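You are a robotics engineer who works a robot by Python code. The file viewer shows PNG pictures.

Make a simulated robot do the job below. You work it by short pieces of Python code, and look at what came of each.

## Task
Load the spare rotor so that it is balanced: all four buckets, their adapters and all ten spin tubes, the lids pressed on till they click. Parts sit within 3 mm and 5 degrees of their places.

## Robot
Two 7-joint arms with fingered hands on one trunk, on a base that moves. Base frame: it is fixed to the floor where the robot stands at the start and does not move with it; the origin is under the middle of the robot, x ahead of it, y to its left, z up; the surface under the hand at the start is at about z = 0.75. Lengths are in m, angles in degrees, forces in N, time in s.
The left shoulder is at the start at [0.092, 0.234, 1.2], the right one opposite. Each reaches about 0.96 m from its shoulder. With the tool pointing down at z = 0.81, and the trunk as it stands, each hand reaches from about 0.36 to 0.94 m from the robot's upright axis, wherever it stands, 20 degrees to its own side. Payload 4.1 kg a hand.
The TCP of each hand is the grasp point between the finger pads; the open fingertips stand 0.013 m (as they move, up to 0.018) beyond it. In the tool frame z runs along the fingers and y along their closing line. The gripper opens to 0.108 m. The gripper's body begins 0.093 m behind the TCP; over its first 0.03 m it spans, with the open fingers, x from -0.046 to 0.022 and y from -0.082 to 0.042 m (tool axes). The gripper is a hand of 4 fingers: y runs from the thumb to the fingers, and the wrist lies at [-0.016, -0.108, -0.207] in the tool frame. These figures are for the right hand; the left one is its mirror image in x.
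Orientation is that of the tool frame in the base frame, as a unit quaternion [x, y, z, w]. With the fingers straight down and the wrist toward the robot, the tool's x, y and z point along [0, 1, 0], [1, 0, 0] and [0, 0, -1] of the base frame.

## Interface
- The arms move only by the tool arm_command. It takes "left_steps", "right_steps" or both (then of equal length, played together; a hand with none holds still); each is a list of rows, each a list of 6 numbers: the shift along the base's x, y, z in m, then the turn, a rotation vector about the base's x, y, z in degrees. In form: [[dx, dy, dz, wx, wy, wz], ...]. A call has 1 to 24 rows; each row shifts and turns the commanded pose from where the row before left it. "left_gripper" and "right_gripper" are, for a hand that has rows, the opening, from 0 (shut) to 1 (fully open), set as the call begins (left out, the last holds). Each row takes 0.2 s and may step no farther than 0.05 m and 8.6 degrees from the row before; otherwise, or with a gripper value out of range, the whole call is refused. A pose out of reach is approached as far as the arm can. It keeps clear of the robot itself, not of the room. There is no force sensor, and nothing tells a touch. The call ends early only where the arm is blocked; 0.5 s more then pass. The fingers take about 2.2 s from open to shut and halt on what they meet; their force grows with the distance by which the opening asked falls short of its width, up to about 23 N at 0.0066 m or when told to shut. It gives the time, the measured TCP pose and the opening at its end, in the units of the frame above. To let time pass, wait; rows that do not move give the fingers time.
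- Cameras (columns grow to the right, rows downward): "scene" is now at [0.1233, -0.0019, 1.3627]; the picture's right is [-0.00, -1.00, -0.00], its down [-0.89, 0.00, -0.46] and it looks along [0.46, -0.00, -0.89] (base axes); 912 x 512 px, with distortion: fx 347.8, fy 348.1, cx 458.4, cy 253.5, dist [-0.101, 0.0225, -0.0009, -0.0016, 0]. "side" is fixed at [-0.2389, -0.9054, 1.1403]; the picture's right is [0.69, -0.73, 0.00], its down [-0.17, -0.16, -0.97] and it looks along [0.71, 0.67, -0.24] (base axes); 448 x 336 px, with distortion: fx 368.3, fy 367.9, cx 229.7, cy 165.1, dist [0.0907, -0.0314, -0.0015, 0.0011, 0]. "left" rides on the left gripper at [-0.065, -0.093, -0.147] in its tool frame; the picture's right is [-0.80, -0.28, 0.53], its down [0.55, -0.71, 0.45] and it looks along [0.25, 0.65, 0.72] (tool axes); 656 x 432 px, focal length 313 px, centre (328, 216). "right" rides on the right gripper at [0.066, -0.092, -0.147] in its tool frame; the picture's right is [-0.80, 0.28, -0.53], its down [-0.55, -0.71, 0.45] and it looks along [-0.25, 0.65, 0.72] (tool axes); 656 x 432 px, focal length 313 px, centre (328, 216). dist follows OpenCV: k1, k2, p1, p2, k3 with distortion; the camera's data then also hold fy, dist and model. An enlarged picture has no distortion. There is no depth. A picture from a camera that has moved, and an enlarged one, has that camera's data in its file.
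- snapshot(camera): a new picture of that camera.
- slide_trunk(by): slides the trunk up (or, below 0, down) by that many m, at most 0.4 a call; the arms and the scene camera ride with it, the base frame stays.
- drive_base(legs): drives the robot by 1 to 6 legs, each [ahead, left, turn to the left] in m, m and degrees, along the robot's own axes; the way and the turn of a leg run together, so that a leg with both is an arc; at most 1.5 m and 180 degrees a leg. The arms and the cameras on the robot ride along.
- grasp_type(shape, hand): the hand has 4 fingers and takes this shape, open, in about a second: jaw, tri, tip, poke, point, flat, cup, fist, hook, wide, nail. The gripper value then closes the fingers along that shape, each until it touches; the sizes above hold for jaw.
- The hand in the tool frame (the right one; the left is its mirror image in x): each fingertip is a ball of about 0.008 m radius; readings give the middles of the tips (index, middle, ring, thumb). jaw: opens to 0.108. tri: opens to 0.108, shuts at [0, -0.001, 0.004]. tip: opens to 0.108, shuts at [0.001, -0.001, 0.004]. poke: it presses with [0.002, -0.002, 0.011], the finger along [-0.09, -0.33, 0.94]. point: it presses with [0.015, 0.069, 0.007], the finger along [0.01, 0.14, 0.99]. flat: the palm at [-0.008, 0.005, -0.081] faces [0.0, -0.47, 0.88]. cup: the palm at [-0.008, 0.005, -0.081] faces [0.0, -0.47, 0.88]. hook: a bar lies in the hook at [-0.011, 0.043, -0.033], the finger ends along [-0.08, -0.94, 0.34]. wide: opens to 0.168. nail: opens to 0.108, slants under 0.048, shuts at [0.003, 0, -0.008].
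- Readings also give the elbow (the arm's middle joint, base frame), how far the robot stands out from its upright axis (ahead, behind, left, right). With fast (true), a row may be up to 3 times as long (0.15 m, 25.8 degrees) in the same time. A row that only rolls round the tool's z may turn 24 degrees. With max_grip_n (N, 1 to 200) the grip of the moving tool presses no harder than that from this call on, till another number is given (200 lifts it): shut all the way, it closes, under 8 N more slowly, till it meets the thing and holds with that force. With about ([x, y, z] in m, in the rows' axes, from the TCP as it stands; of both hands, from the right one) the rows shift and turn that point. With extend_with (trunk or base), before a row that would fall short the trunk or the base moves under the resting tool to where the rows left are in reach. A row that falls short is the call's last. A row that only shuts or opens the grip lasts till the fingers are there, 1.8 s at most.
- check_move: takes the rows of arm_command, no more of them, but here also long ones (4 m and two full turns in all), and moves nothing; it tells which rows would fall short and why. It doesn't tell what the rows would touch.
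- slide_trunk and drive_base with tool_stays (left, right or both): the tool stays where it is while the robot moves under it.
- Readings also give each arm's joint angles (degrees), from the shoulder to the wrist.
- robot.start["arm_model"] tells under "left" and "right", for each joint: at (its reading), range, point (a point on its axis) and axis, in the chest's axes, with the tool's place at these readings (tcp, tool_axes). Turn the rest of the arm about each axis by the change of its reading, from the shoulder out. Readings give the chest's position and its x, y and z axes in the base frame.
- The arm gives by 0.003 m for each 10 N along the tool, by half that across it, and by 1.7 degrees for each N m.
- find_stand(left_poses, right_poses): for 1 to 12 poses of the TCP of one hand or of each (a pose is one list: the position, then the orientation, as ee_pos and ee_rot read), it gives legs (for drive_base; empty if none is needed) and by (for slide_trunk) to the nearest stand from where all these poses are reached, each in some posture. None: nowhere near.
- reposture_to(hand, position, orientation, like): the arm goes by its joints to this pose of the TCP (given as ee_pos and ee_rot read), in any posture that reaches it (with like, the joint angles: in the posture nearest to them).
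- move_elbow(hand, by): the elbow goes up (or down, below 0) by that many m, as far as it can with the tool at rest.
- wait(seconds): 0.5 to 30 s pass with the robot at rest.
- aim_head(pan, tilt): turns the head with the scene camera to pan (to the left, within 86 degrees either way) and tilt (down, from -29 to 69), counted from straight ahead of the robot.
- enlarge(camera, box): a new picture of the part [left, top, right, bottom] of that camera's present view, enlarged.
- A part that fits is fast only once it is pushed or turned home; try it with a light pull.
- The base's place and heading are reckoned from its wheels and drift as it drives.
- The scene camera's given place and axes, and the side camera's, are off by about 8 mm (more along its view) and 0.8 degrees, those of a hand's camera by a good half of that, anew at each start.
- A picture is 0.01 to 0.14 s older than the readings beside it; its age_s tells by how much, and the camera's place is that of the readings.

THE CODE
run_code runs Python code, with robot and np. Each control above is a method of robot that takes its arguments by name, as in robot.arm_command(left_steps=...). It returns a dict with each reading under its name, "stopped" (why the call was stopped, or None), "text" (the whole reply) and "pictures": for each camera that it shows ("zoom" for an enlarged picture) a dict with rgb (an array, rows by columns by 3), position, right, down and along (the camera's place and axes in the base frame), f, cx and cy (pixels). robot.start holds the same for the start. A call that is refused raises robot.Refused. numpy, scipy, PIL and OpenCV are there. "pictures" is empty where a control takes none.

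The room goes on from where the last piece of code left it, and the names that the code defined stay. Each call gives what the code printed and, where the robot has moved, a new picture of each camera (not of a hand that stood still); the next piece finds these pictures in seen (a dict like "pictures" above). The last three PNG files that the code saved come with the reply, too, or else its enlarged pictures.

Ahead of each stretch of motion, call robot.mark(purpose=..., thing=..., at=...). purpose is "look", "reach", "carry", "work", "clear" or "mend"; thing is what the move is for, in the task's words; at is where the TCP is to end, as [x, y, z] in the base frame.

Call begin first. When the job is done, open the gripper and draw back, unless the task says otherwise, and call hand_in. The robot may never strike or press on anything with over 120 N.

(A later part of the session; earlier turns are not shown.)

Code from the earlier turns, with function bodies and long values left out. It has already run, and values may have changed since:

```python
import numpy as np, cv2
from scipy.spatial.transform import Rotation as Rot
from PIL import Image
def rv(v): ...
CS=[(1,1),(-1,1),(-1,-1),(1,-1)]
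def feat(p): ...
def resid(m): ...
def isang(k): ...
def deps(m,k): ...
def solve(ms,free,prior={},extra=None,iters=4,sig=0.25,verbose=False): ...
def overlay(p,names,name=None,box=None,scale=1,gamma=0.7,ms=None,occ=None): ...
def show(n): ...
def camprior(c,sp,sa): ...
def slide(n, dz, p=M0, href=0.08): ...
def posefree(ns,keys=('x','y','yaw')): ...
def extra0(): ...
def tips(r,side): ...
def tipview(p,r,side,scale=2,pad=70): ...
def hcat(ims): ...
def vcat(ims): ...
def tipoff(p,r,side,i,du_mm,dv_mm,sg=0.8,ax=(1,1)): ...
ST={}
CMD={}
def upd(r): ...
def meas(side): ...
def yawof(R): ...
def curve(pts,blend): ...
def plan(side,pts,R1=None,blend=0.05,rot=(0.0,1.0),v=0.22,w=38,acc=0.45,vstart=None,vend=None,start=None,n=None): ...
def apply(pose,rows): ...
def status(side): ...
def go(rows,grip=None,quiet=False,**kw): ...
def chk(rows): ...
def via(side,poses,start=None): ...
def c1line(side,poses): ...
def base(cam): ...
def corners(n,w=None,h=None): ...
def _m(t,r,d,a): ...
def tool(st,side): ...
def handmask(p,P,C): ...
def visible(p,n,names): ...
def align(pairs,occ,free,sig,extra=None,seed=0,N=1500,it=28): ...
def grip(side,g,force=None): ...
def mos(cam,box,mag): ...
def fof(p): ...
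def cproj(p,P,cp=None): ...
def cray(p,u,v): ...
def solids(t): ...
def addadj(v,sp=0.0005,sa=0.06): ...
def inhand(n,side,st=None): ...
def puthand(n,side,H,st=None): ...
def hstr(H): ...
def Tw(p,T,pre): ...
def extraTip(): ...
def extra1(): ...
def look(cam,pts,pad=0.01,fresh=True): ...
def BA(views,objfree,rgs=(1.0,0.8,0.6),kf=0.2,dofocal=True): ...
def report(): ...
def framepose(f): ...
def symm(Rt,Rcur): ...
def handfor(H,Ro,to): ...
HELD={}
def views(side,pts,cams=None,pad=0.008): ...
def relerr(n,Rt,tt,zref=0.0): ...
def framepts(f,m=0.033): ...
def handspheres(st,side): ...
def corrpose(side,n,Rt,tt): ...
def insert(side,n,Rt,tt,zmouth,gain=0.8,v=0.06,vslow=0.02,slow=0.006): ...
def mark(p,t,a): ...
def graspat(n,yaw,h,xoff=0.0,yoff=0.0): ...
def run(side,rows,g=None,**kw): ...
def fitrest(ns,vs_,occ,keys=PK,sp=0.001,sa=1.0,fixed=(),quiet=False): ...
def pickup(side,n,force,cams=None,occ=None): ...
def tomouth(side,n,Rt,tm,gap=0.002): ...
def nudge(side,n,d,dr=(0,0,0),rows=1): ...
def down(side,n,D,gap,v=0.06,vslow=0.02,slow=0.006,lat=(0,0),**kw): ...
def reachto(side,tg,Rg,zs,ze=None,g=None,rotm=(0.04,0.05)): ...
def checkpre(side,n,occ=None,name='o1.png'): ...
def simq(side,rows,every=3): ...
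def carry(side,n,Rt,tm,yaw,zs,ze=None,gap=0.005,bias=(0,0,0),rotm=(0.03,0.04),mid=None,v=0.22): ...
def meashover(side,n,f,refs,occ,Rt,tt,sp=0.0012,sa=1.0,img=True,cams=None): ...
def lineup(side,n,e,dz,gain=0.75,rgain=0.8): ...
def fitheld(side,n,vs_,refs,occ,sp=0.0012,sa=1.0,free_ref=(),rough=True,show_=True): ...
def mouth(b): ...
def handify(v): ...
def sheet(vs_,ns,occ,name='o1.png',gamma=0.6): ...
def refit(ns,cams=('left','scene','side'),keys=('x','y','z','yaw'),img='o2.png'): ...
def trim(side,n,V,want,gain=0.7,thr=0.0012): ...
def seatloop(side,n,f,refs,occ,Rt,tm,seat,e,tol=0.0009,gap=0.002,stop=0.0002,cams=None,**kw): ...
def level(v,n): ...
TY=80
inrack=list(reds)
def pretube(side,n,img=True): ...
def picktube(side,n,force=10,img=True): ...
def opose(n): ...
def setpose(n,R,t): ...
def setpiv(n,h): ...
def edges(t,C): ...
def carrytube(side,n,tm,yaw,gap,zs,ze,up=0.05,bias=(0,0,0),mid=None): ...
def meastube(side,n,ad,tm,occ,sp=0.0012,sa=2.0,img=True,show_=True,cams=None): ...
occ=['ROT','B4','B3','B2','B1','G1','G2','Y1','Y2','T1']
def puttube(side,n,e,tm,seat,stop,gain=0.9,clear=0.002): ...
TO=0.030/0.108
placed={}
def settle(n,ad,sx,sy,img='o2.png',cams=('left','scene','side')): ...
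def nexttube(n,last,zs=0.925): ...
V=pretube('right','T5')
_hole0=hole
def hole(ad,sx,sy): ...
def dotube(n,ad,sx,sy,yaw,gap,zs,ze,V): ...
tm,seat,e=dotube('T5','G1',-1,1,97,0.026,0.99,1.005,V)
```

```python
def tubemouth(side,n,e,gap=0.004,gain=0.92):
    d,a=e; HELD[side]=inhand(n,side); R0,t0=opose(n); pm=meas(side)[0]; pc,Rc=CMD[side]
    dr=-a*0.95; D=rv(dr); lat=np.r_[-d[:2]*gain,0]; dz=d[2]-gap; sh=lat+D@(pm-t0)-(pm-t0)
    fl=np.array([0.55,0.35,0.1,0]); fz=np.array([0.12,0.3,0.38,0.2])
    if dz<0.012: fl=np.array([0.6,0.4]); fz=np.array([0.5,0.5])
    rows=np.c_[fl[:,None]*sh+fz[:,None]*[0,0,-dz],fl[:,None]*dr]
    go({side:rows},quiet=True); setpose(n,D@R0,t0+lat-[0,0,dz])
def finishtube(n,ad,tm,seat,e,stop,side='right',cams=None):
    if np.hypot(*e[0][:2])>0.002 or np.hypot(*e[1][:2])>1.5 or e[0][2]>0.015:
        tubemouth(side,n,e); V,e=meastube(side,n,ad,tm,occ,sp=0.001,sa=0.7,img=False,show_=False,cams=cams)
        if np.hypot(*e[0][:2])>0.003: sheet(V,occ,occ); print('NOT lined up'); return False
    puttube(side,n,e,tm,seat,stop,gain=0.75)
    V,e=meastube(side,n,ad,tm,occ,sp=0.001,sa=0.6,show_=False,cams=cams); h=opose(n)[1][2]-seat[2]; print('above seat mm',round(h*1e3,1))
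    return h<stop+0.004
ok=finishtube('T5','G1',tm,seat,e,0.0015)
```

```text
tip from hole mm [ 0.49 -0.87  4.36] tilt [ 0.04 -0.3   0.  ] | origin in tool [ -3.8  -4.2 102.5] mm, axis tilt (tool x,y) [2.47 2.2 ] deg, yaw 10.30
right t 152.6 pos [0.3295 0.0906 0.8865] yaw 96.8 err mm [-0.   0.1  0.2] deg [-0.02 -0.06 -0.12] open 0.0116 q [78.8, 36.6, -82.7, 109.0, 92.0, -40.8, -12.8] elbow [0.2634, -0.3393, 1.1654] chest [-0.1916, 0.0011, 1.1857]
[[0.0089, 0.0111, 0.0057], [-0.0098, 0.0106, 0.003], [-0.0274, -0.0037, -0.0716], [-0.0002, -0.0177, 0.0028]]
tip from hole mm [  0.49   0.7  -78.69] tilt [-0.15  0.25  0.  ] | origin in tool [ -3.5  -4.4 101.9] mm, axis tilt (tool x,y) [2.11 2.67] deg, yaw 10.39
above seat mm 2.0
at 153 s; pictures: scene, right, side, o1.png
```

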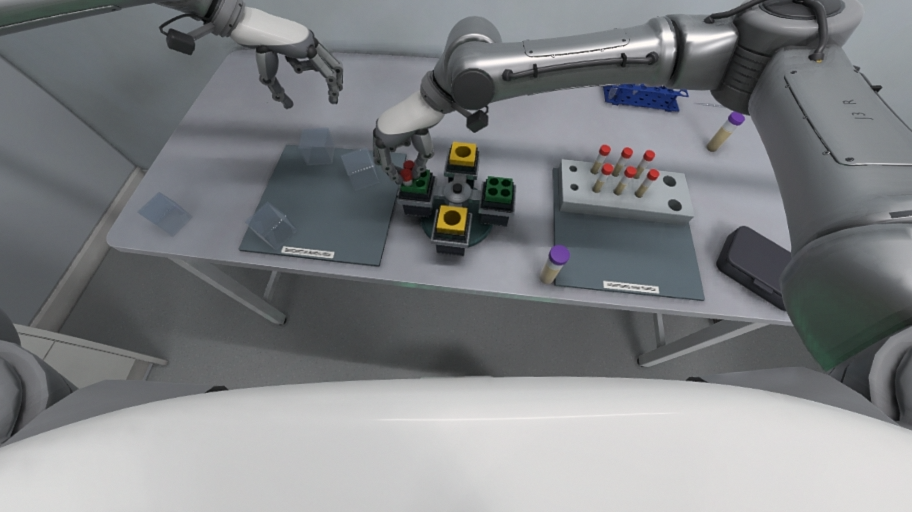

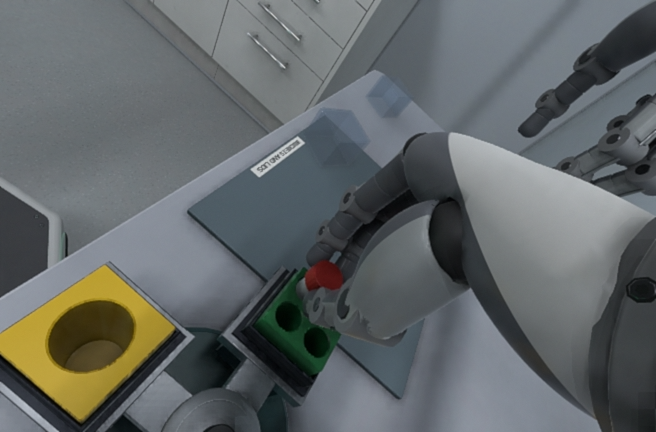

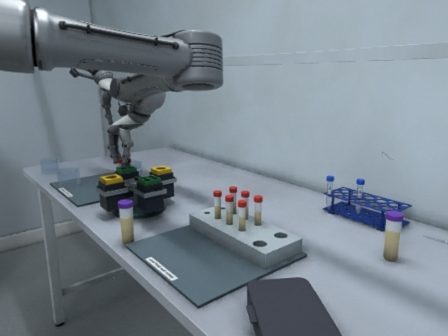

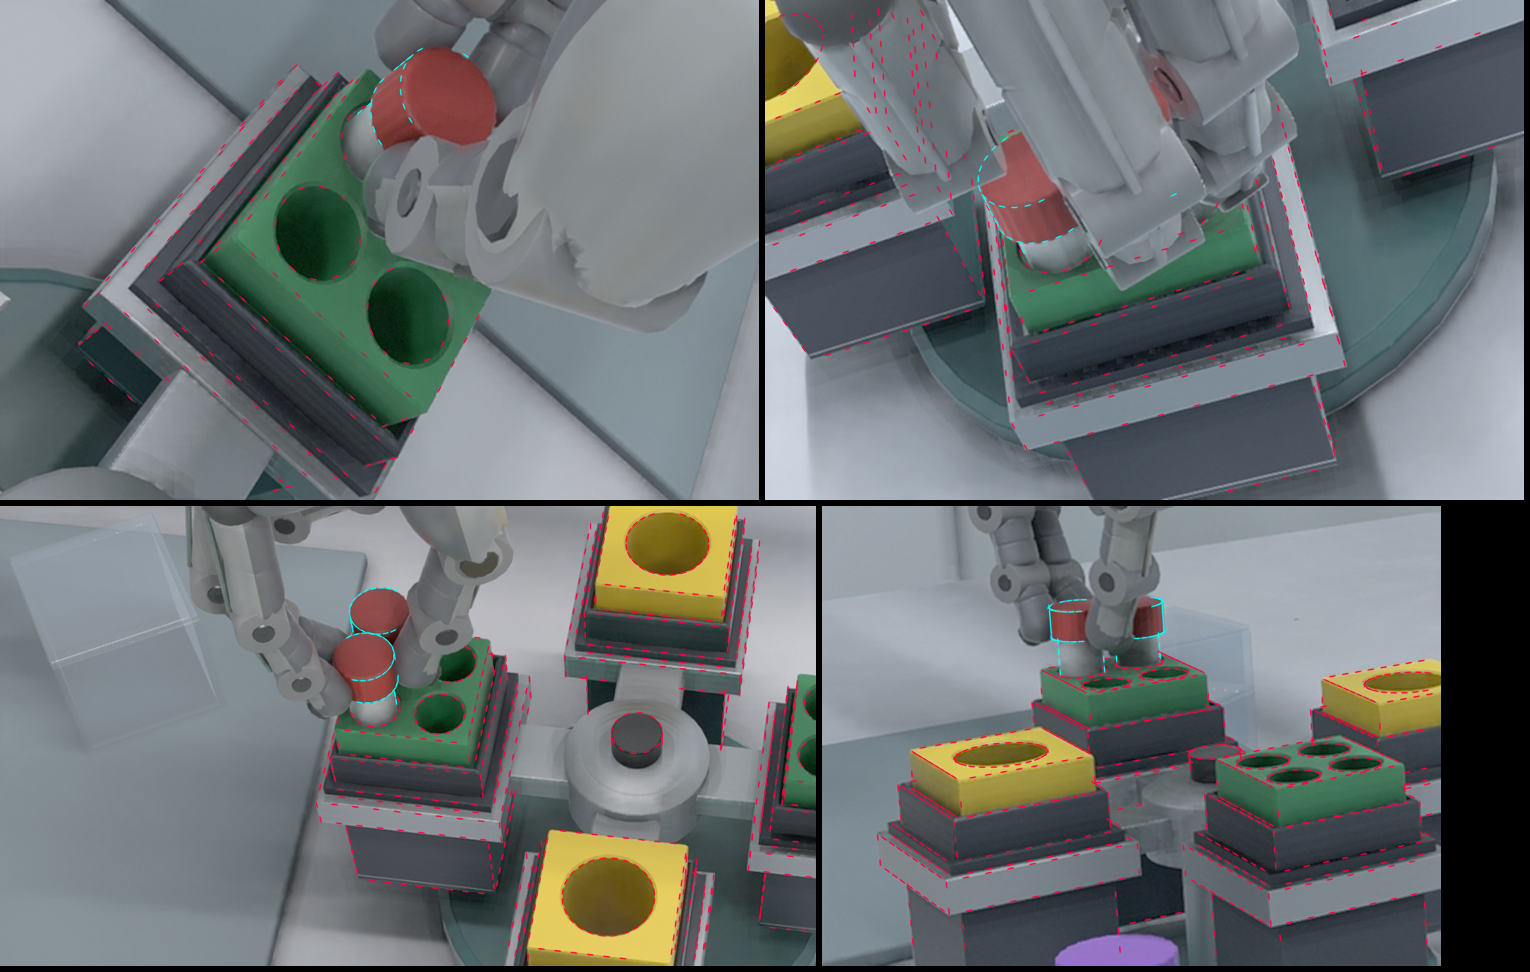

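```python
def dotube(n,ad,sx,sy,yaw,gap,zs,ze,V):
    trim('right',n,V,[0,0.0003,0.102],thr=0.0016)
    picktube('right',n,img=False)
    H=HELD['right']; ax=H[0][:,2]; want=np.array([0.5*ax[0]+np.radians(0.7),np.radians(2.2),0]); want[2]=-np.sqrt(1-want@want)
    Q=Rot.from_rotvec(np.cross(ax,want)).as_matrix(); cap=H[1]+ax*0.097; HELD['right']=(Q@H[0],cap-Q@ax*0.097)
    _,tm,seat=hole(ad,sx,sy)
    mark('carry','red spin tube %d into the %s green adapter'%(8-len(inrack),'left' if ad=='G1' else 'right'),seat+[0,0,0.102])
    carrytube('right',n,tm,yaw,gap,zs,ze)
    occ.append(n)
    V,e=meastube('right',n,ad,tm,occ,sa=2.5,show_=False); return tm,seat,e
nexttube('T2','red spin tube 2 in its hole')
settle('T5','G1',-1,1)
V=pretube('right','T2',img=False)
tm,seat,e=dotube('T2','G1',1,-1,82,0.026,0.99,1.005,V)
```

```text
t 154.1 open 0.0307 [[0.0086, 0.0238, 0.0044], [-0.0107, 0.0228, 0.0038], [-0.028, -0.0089, -0.0598], [-0.0009, -0.0231, 0.0024]] [0.3296 0.0907 0.8865]
right t 158.1 pos [ 0.4183 -0.2955  0.8575] yaw 80.0 err mm [ 1.1  0.9 -1.8] deg [-0.09  0.24  0.02] open 0.0309 q [62.4, 71.6, -72.6, 99.5, 116.2, -49.2, -52.8] elbow [0.1196, -0.543, 1.1835] chest [-0.1923, -0.0003, 1.1845]
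settled:  {'T1': [-0.2, 0.1, 0.0], 'T5': [-0.8, -0.1, -0.0]} G1 x=0.3382 y=0.0776 z=0.7786 rx=0.00 ry=0.00 yaw=-98.20
adj [-0.04 -0.07  0.47] true in-hand origin in tool [  0.3  -1.5 100.5] mm, axis tilt (tool x,y) [ 0.22 -0.13] deg, yaw 10.13
trim [-0.4 -1.2  1.1]
t 160.0 open 0.014 [[0.0099, 0.0137, 0.0036], [-0.0102, 0.0115, 0.0031], [-0.0272, -0.0067, -0.0611], [0.0004, -0.016, 0.0029]] [ 0.4167 -0.2964  0.8595]
origin in tool [  0.4   0.3 102.5] mm, axis tilt (tool x,y) [0.16 0.41] deg, yaw 10.13
right t 164.2 pos [0.3497 0.0661 0.9906] yaw 82.3 err mm [ 1.6  1.7 -1. ] deg [-0.29  0.2   0.32] open 0.015 q [87.0, 45.1, -80.1, 117.3, 85.6, -43.3, 10.7] elbow [0.249, -0.3769, 1.2387] chest [-0.1918, 0.0009, 1.1856]
[[0.0087, 0.0132, 0.0034], [-0.0089, 0.0109, 0.0025], [-0.0265, -0.0038, -0.0707], [0.0004, -0.016, 0.0029]]
tip from hole mm [ 2.37  1.07 27.1 ] tilt [-0.11 -0.9   0.  ] | origin in tool [ -1.8  -2.6 100.3] mm, axis tilt (tool x,y) [1.69 1.43] deg, yaw 10.16
at 164 s; pictures: scene, right, side, o2.png, o1.png
```

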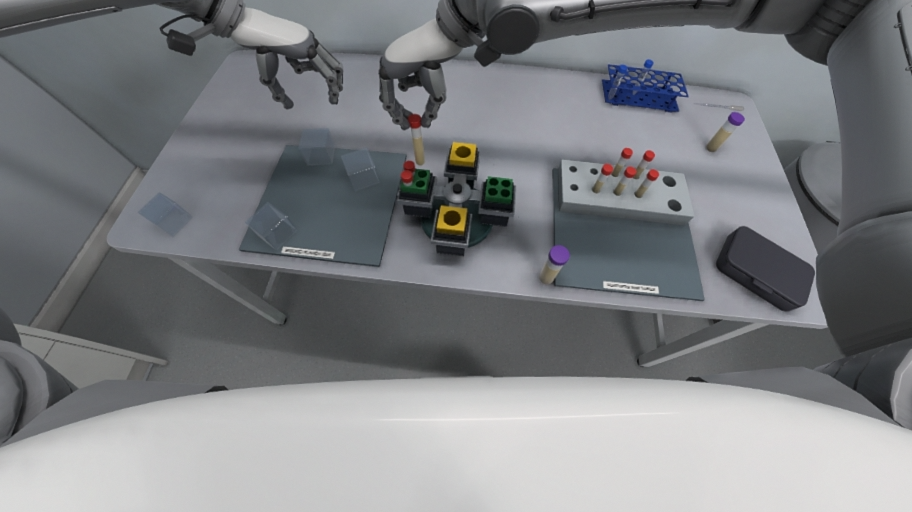

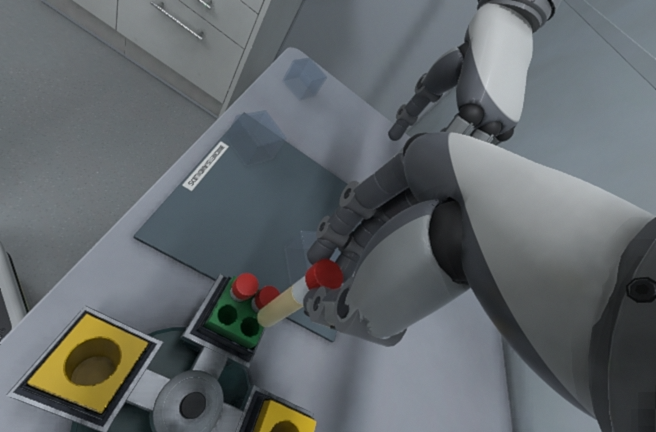

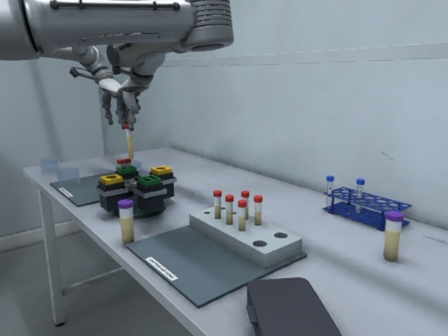

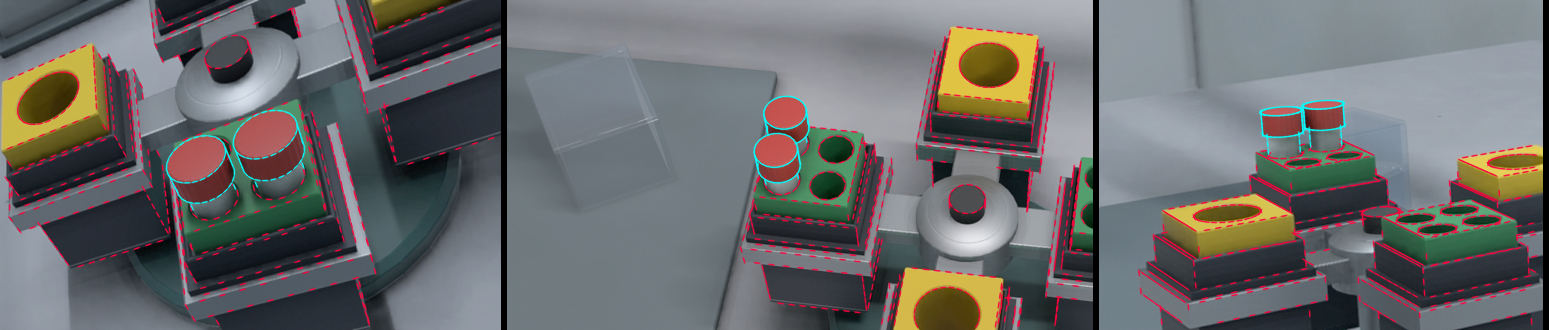

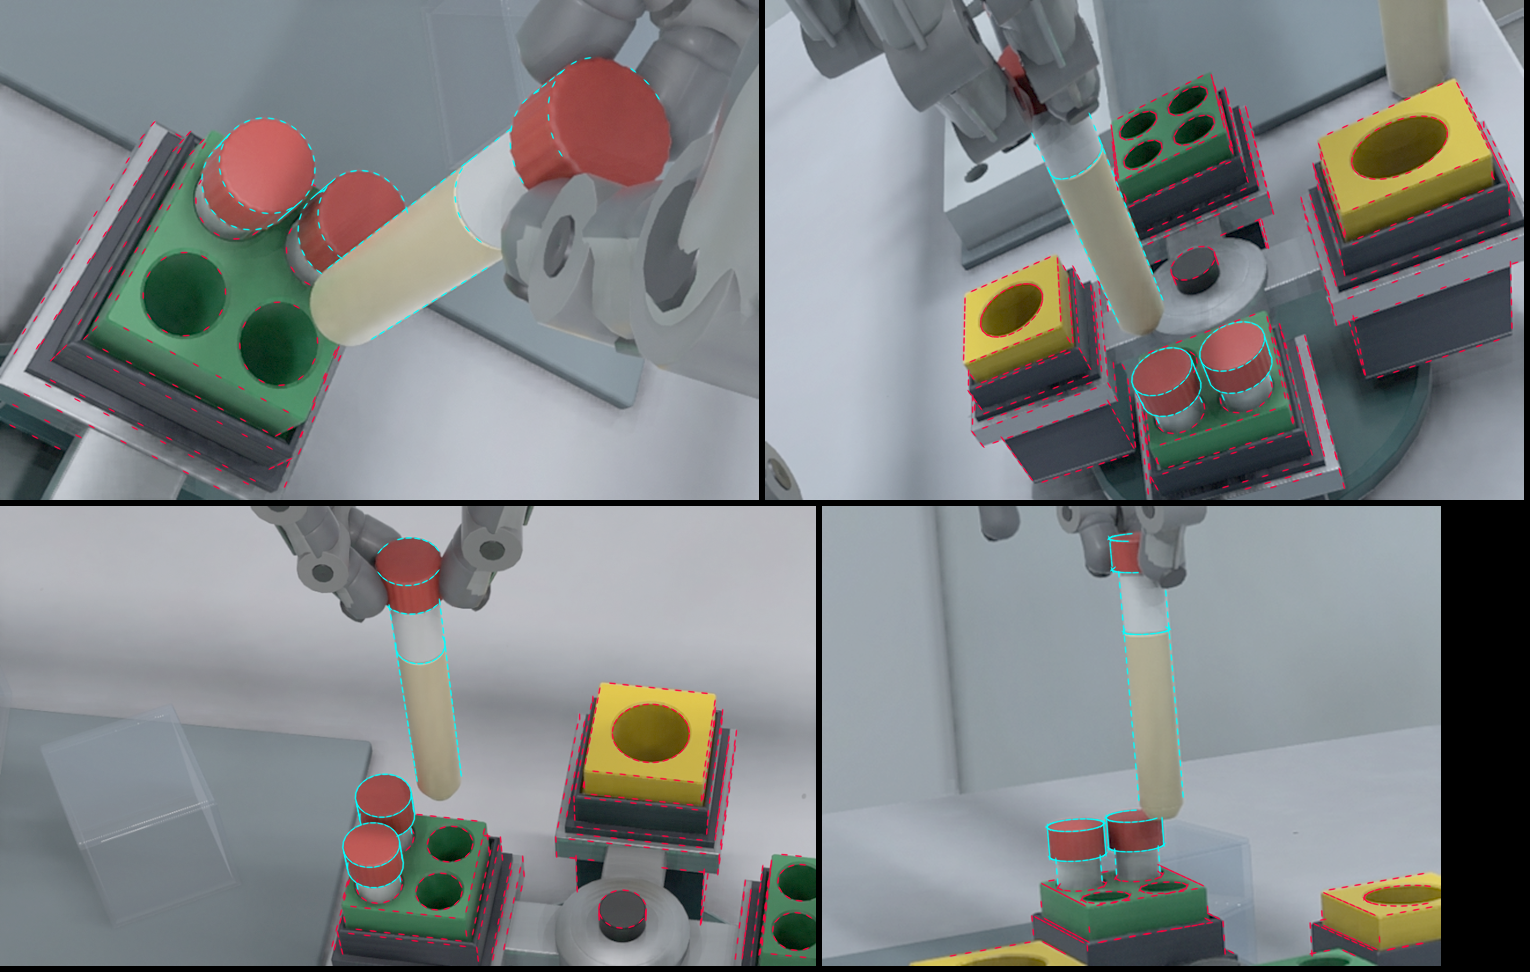

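```python
def finishtube(n,ad,tm,seat,e,stop,side='right',cams=None,img=True):
    if np.hypot(*e[0][:2])>0.0042 or np.hypot(*e[1][:2])>2.2:
        tubemouth(side,n,e); V,e=meastube(side,n,ad,tm,occ,sp=0.001,sa=0.7,img=False,show_=False,cams=cams)
        if np.hypot(*e[0][:2])>0.003: sheet(V,occ,occ); print('NOT lined up'); return False
    d,a=e; HELD[side]=inhand(n,side); R0,t0=opose(n); pm=meas(side)[0]; pc,Rc=CMD[side]
    dr=-a*0.9; D=rv(dr); lat=np.r_[-d[:2]*0.85,0]; gap=d[2]; d1=min(max(gap-0.002,0),0.014); tot=t0[2]-seat[2]-stop
    sh=lat+D@(pm-t0)-(pm-t0); r1=np.c_[np.array([[0.6],[0.4]])*sh+np.array([[0.35],[0.65]])*[0,0,-d1],np.array([[0.6],[0.4]])*dr]
    # then straight down, slowest as the tip enters the hole
    z=d1; r2=[]
    while z<tot-1e-6:
        tipgap=gap-z; st=0.012 if (tipgap>0.012 or tipgap<-0.008) else 0.0055
        if tipgap>0.012: st=min(st,tipgap-0.004)
        if tipgap<-0.008 and r2: st=min(0.014,-r2[-1][2]+0.004)
        rem=tot-z; st=min(st,rem if rem<0.005 else max(0.004,rem*0.6)); r2.append([0,0,-st,0,0,0]); z+=st
    go({side:np.vstack([r1,r2])}); setpose(n,D@R0,t0+lat-[0,0,tot])
    V,e=meastube(side,n,ad,tm,occ,sp=0.001,sa=0.6,show_=False,cams=cams,img=img); h=opose(n)[1][2]-seat[2]; print('above seat mm',round(h*1e3,1))
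    return h<stop+0.004 and np.hypot(*e[0][:2])<0.003
ok=finishtube('T2','G1',tm,seat,e,0.0155); print(ok)
```

```text
right t 167.3 pos [0.349  0.0629 0.8996] yaw 82.1 err mm [ 1.5 -0.4  0.3] deg [-0.23  0.08  0.1 ] open 0.0139 q [78.8, 41.7, -85.0, 114.6, 75.1, -39.1, 11.1] elbow [0.2516, -0.3757, 1.1781] chest [-0.192, 0.0009, 1.1854]
tip from hole mm [ -0.05  -0.69 -65.63] tilt [ 0.52  0.5  -0.  ] | origin in tool [ -0.5  -1.1 102.1] mm, axis tilt (tool x,y) [0.91 1.06] deg, yaw 10.37
above seat mm 15.1
True
at 167 s; pictures: scene, right, side, o1.png
```

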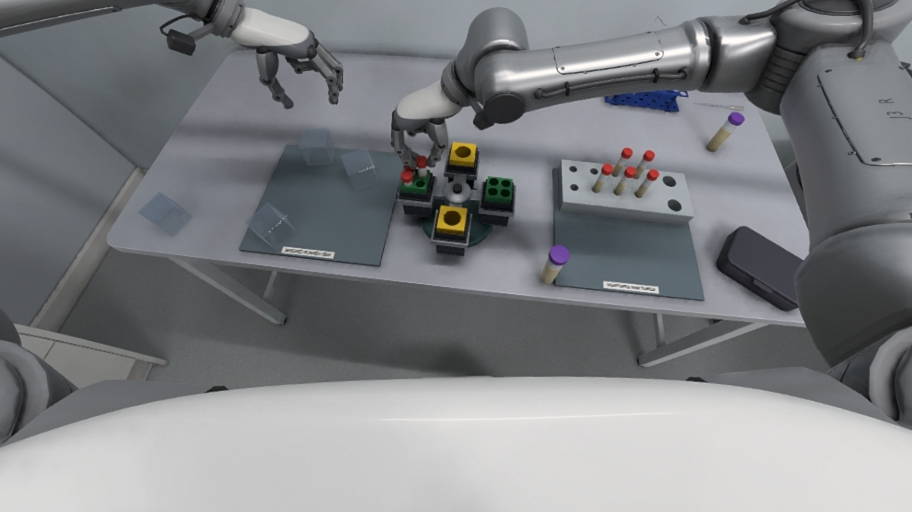

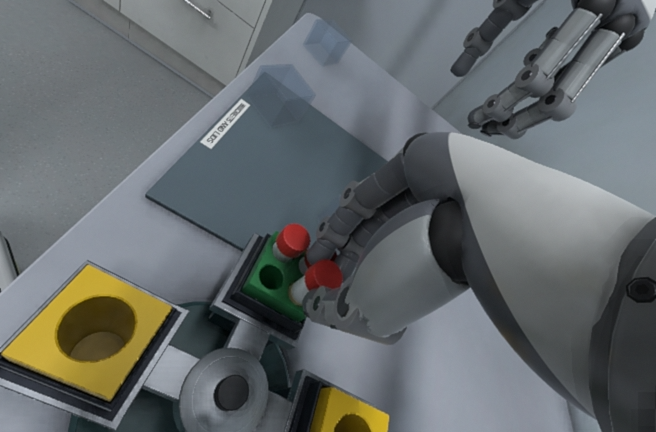

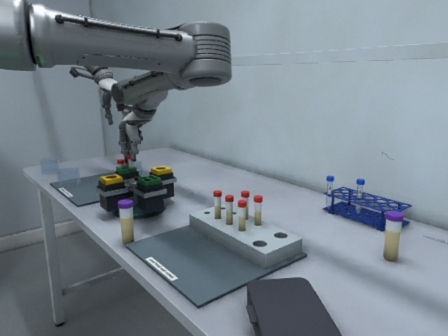

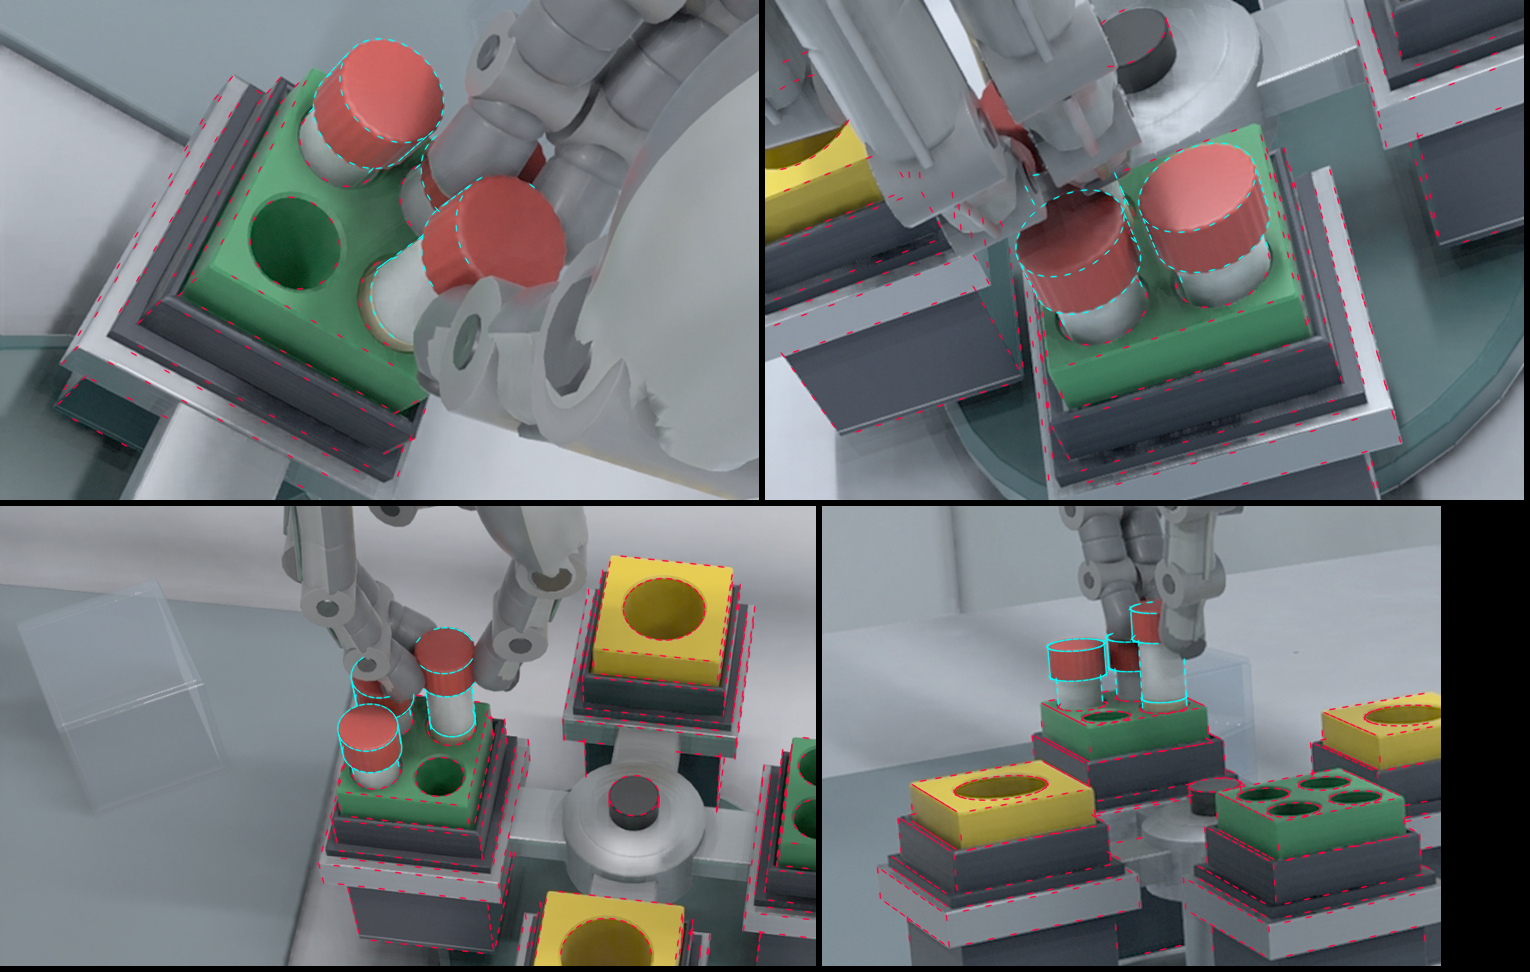

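```python
def nexttube(n,last,zs=0.925):
    mark('clear',last,CMD['right'][0]+[0,0,0.04])
    grip('right',TO)
    tg,Rg=graspat(n,TY,0.1020,0.0,0.0003); tg+=[-0.0003,0.0002,0.0]
    mark('reach','red spin tube %d'%(9-len(inrack)),tg)
    p0=CMD['right'][0]; zs=max(zs,p0[2]+0.028)
    rows=plan('right',[[p0[0],p0[1],zs],[tg[0],tg[1],0.915],tg],Rg,blend=[(zs-p0[2]-(0.018 if p0[2]<0.895 else 0.008),0.07),(0.07,0.033)],rot=('m',0.02,0.05),vend=(0.05,0.02),vstart=(0.08,0.01))
    run('right',rows)
nexttube('T6','red spin tube 3 in its hole')
settle('T2','G1',1,-1)
V=pretube('right','T6',img=False)
tm,seat,e=dotube('T6','G1',-1,-1,82,0.026,0.99,1.005,V)
```

```text
t 169.0 open 0.0311 [[0.0091, 0.0258, 0.0057], [-0.0106, 0.0236, 0.004], [-0.027, -0.0084, -0.0605], [-0.0004, -0.0242, 0.0028]] [0.3482 0.063  0.9005]
right t 172.6 pos [ 0.3674 -0.2922  0.8604] yaw 80.1 err mm [ 0.1 -1.1  0.9] deg [-0.11  0.01  0.13] open 0.0289 q [65.3, 78.3, -79.5, 111.2, 115.1, -41.9, -48.9] elbow [0.0927, -0.5619, 1.2089] chest [-0.1923, -0.0003, 1.1825]
settled:  {'T1': [-0.0, 0.2, 0.0], 'T5': [-0.7, -0.1, 0.0], 'T2': [-0.2, 0.6, -0.0]} G1 x=0.3385 y=0.0775 z=0.7786 rx=0.00 ry=0.00 yaw=-98.11
adj [0.07 0.92 0.18] true in-hand origin in tool [ -0.1   0.5 103.1] mm, axis tilt (tool x,y) [-0.01 -0.11] deg, yaw 10.01
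t 173.7 open 0.0129 [[0.0101, 0.0131, 0.004], [-0.0098, 0.0122, 0.004], [-0.0272, -0.0076, -0.0606], [0.0001, -0.0166, 0.0033]] [ 0.3675 -0.2922  0.8603]
origin in tool [  0.7   0.3 102.5] mm, axis tilt (tool x,y) [-0.34  0.3 ] deg, yaw 10.01
right t 177.8 pos [0.3273 0.0688 0.9914] yaw 81.8 err mm [ 1.6  1.1 -0.1] deg [-0.41  0.08 -0.14] open 0.0116 q [88.5, 45.8, -82.3, 121.5, 81.1, -42.0, 17.2] elbow [0.2459, -0.379, 1.2456] chest [-0.1922, 0.002, 1.1832]
[[0.0104, 0.012, 0.0038], [-0.0093, 0.0118, 0.004], [-0.0274, -0.005, -0.0709], [0.0001, -0.0166, 0.0033]]
tip from hole mm [ 2.14  3.36 26.39] tilt [ 1.03 -0.05  0.  ] | origin in tool [ -1.    0.2 101.9] mm, axis tilt (tool x,y) [0.34 0.32] deg, yaw 10.03
at 178 s; pictures: scene, right, side, o2.png, o1.png
```

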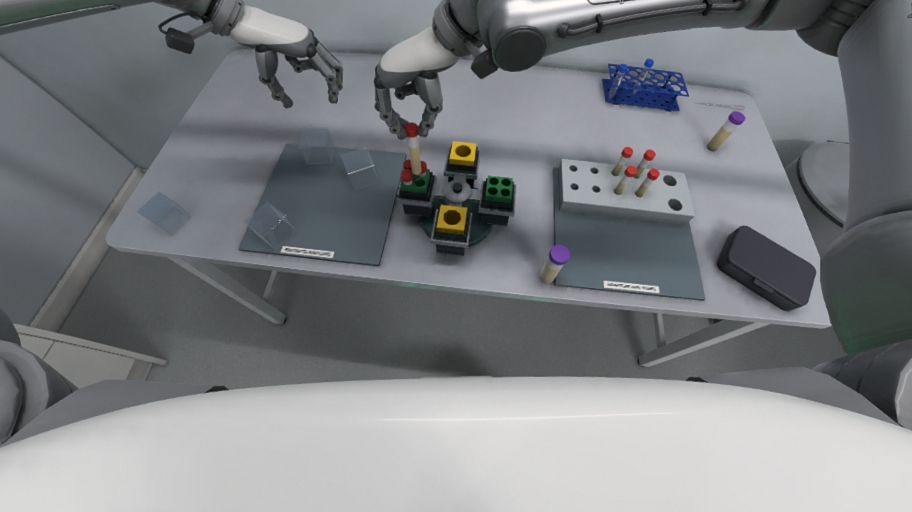

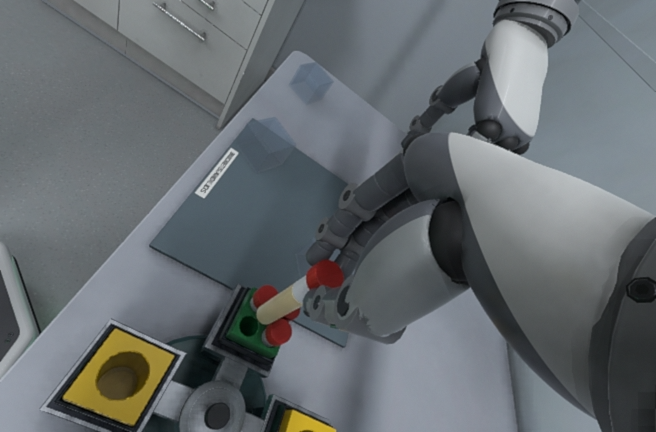

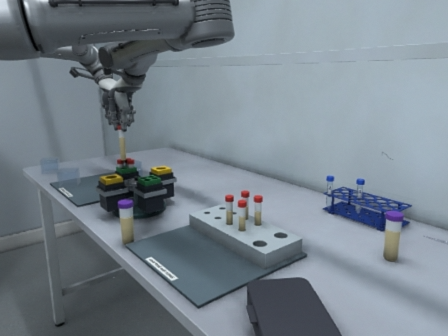

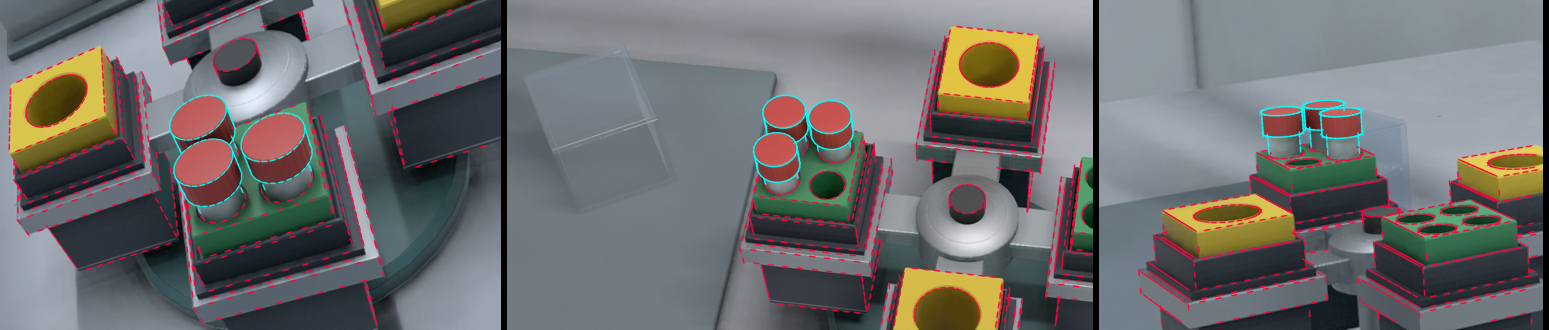

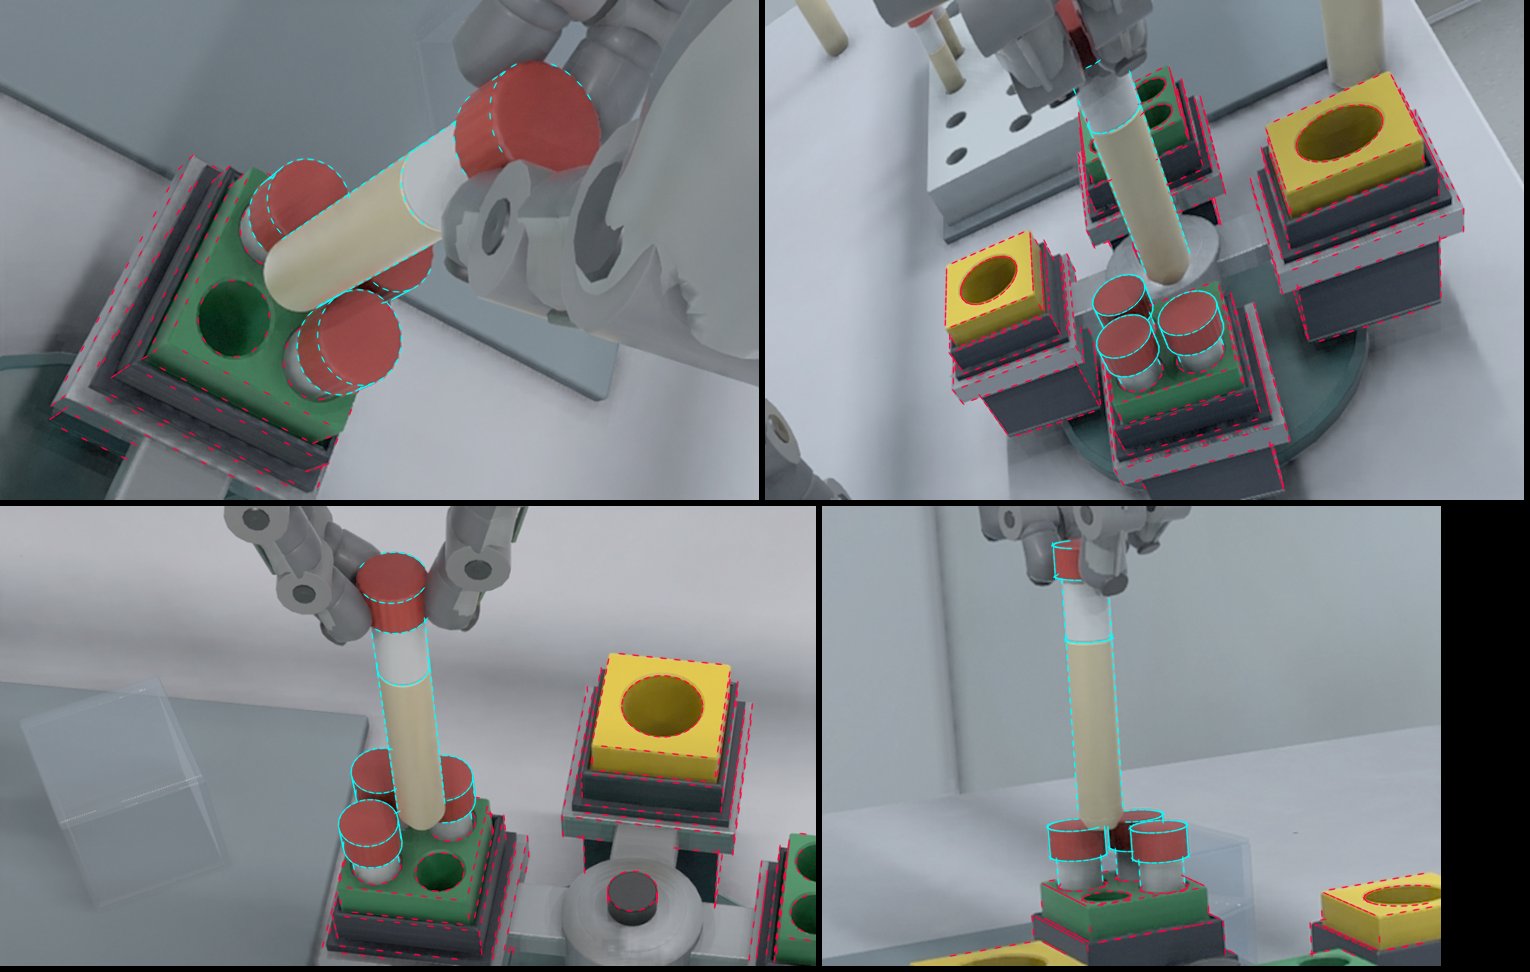

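```python
def dotube(n,ad,sx,sy,yaw,gap,zs,ze,V):
    trim('right',n,V,[0,0.0003,0.102],thr=0.0016)
    picktube('right',n,img=False)
    H=HELD['right']; ax=H[0][:,2]; want=np.array([ax[0]+np.radians(0.7),0.5*ax[1]+np.radians(1.3),0]); want[2]=-np.sqrt(1-want@want)
    Q=Rot.from_rotvec(np.cross(ax,want)).as_matrix(); cap=H[1]+ax*0.097; HELD['right']=(Q@H[0],cap-Q@ax*0.097)
    _,tm,seat=hole(ad,sx,sy)
    mark('carry','red spin tube %d into the %s green adapter'%(8-len(inrack),'left' if ad=='G1' else 'right'),seat+[0,0,0.102])
    carrytube('right',n,tm,yaw,gap,zs,ze,bias=(-0.001,-0.0005,0))
    occ.append(n)
    V,e=meastube('right',n,ad,tm,occ,sa=2.5,show_=False); return tm,seat,e
ok=finishtube('T6','G1',tm,seat,e,0.0155,img=False); print(ok)
if ok:
    nexttube('T3','red spin tube 4 in its hole')
    settle('T6','G1',-1,-1)
    V=pretube('right','T3',img=False)
    tm,seat,e=dotube('T3','G2',1,1,82,0.010,0.985,0.992,V)
```

```text
right t 180.7 pos [0.3223 0.0671 0.901 ] yaw 81.8 err mm [-1.7  0.6  1. ] deg [ 0.07  0.18 -0.14] open 0.0125 q [80.1, 42.2, -87.6, 119.6, 67.7, -39.0, 19.9] elbow [0.2531, -0.3768, 1.1825] chest [-0.1933, 0.0013, 1.1834]
tip from hole mm [ -1.65  -0.05 -64.73] tilt [-0.75 -0.42  0.  ] | origin in tool [ -3.2  -1.3 102.6] mm, axis tilt (tool x,y) [1.05 1.57] deg, yaw 10.04
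above seat mm 16.0
True
t 182.4 open 0.0305 [[0.0103, 0.0227, 0.004], [-0.0092, 0.0244, 0.0046], [-0.0272, -0.0068, -0.06], [-0.0012, -0.0243, 0.0022]] [0.3223 0.0671 0.9008]
right t 186.4 pos [ 0.4094 -0.3441  0.8573] yaw 79.9 err mm [-1.8 -1.2 -2.2] deg [-0.33  0.14 -0.1 ] open 0.0298 q [65.3, 75.7, -77.5, 96.8, 123.9, -49.7, -61.6] elbow [0.1049, -0.5546, 1.2041] chest [-0.1914, -0.0015, 1.1803]
settled:  {'T1': [-0.1, 0.3, 0.3], 'T5': [-0.6, -0.1, 0.3], 'T2': [-0.1, 0.7, 0.2], 'T6': [0.3, 0.2, 0.2]} G1 x=0.3377 y=0.0771 z=0.7784 rx=0.00 ry=0.00 yaw=-98.47
adj [1.6  1.77 1.28] true in-hand origin in tool [ -0.8   0.3 101.1] mm, axis tilt (tool x,y) [ 0.08 -0.35] deg, yaw 10.24
t 187.9 open 0.0137 [[0.0098, 0.0149, 0.0038], [-0.0105, 0.015, 0.0042], [-0.0274, -0.0074, -0.0644], [-0.0006, -0.0146, 0.0029]] [ 0.4093 -0.3441  0.8573]
origin in tool [ -0.2  -0.1 100.3] mm, axis tilt (tool x,y) [-0.08  2.03] deg, yaw 10.23
right t 191.8 pos [ 0.3272 -0.0653  0.9743] yaw 81.8 err mm [0.1 3.7 0.8] deg [-0.26  0.23 -0.14] open 0.0137 q [84.8, 64.4, -84.5, 128.4, 92.1, -37.8, -1.2] elbow [0.1815, -0.4836, 1.2589] chest [-0.1923, 0.0, 1.1854]
[[0.0098, 0.0149, 0.0038], [-0.0105, 0.015, 0.0042], [-0.0277, -0.0053, -0.0713], [-0.0006, -0.0146, 0.0029]]
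tip from hole mm [-1.14  1.81 11.52] tilt [-0.12  0.33  0.  ] | origin in tool [-1.6 -1.5 99.5] mm, axis tilt (tool x,y) [0.37 1.73] deg, yaw 10.26
at 192 s; pictures: scene, right, side, o2.png, o1.png
```

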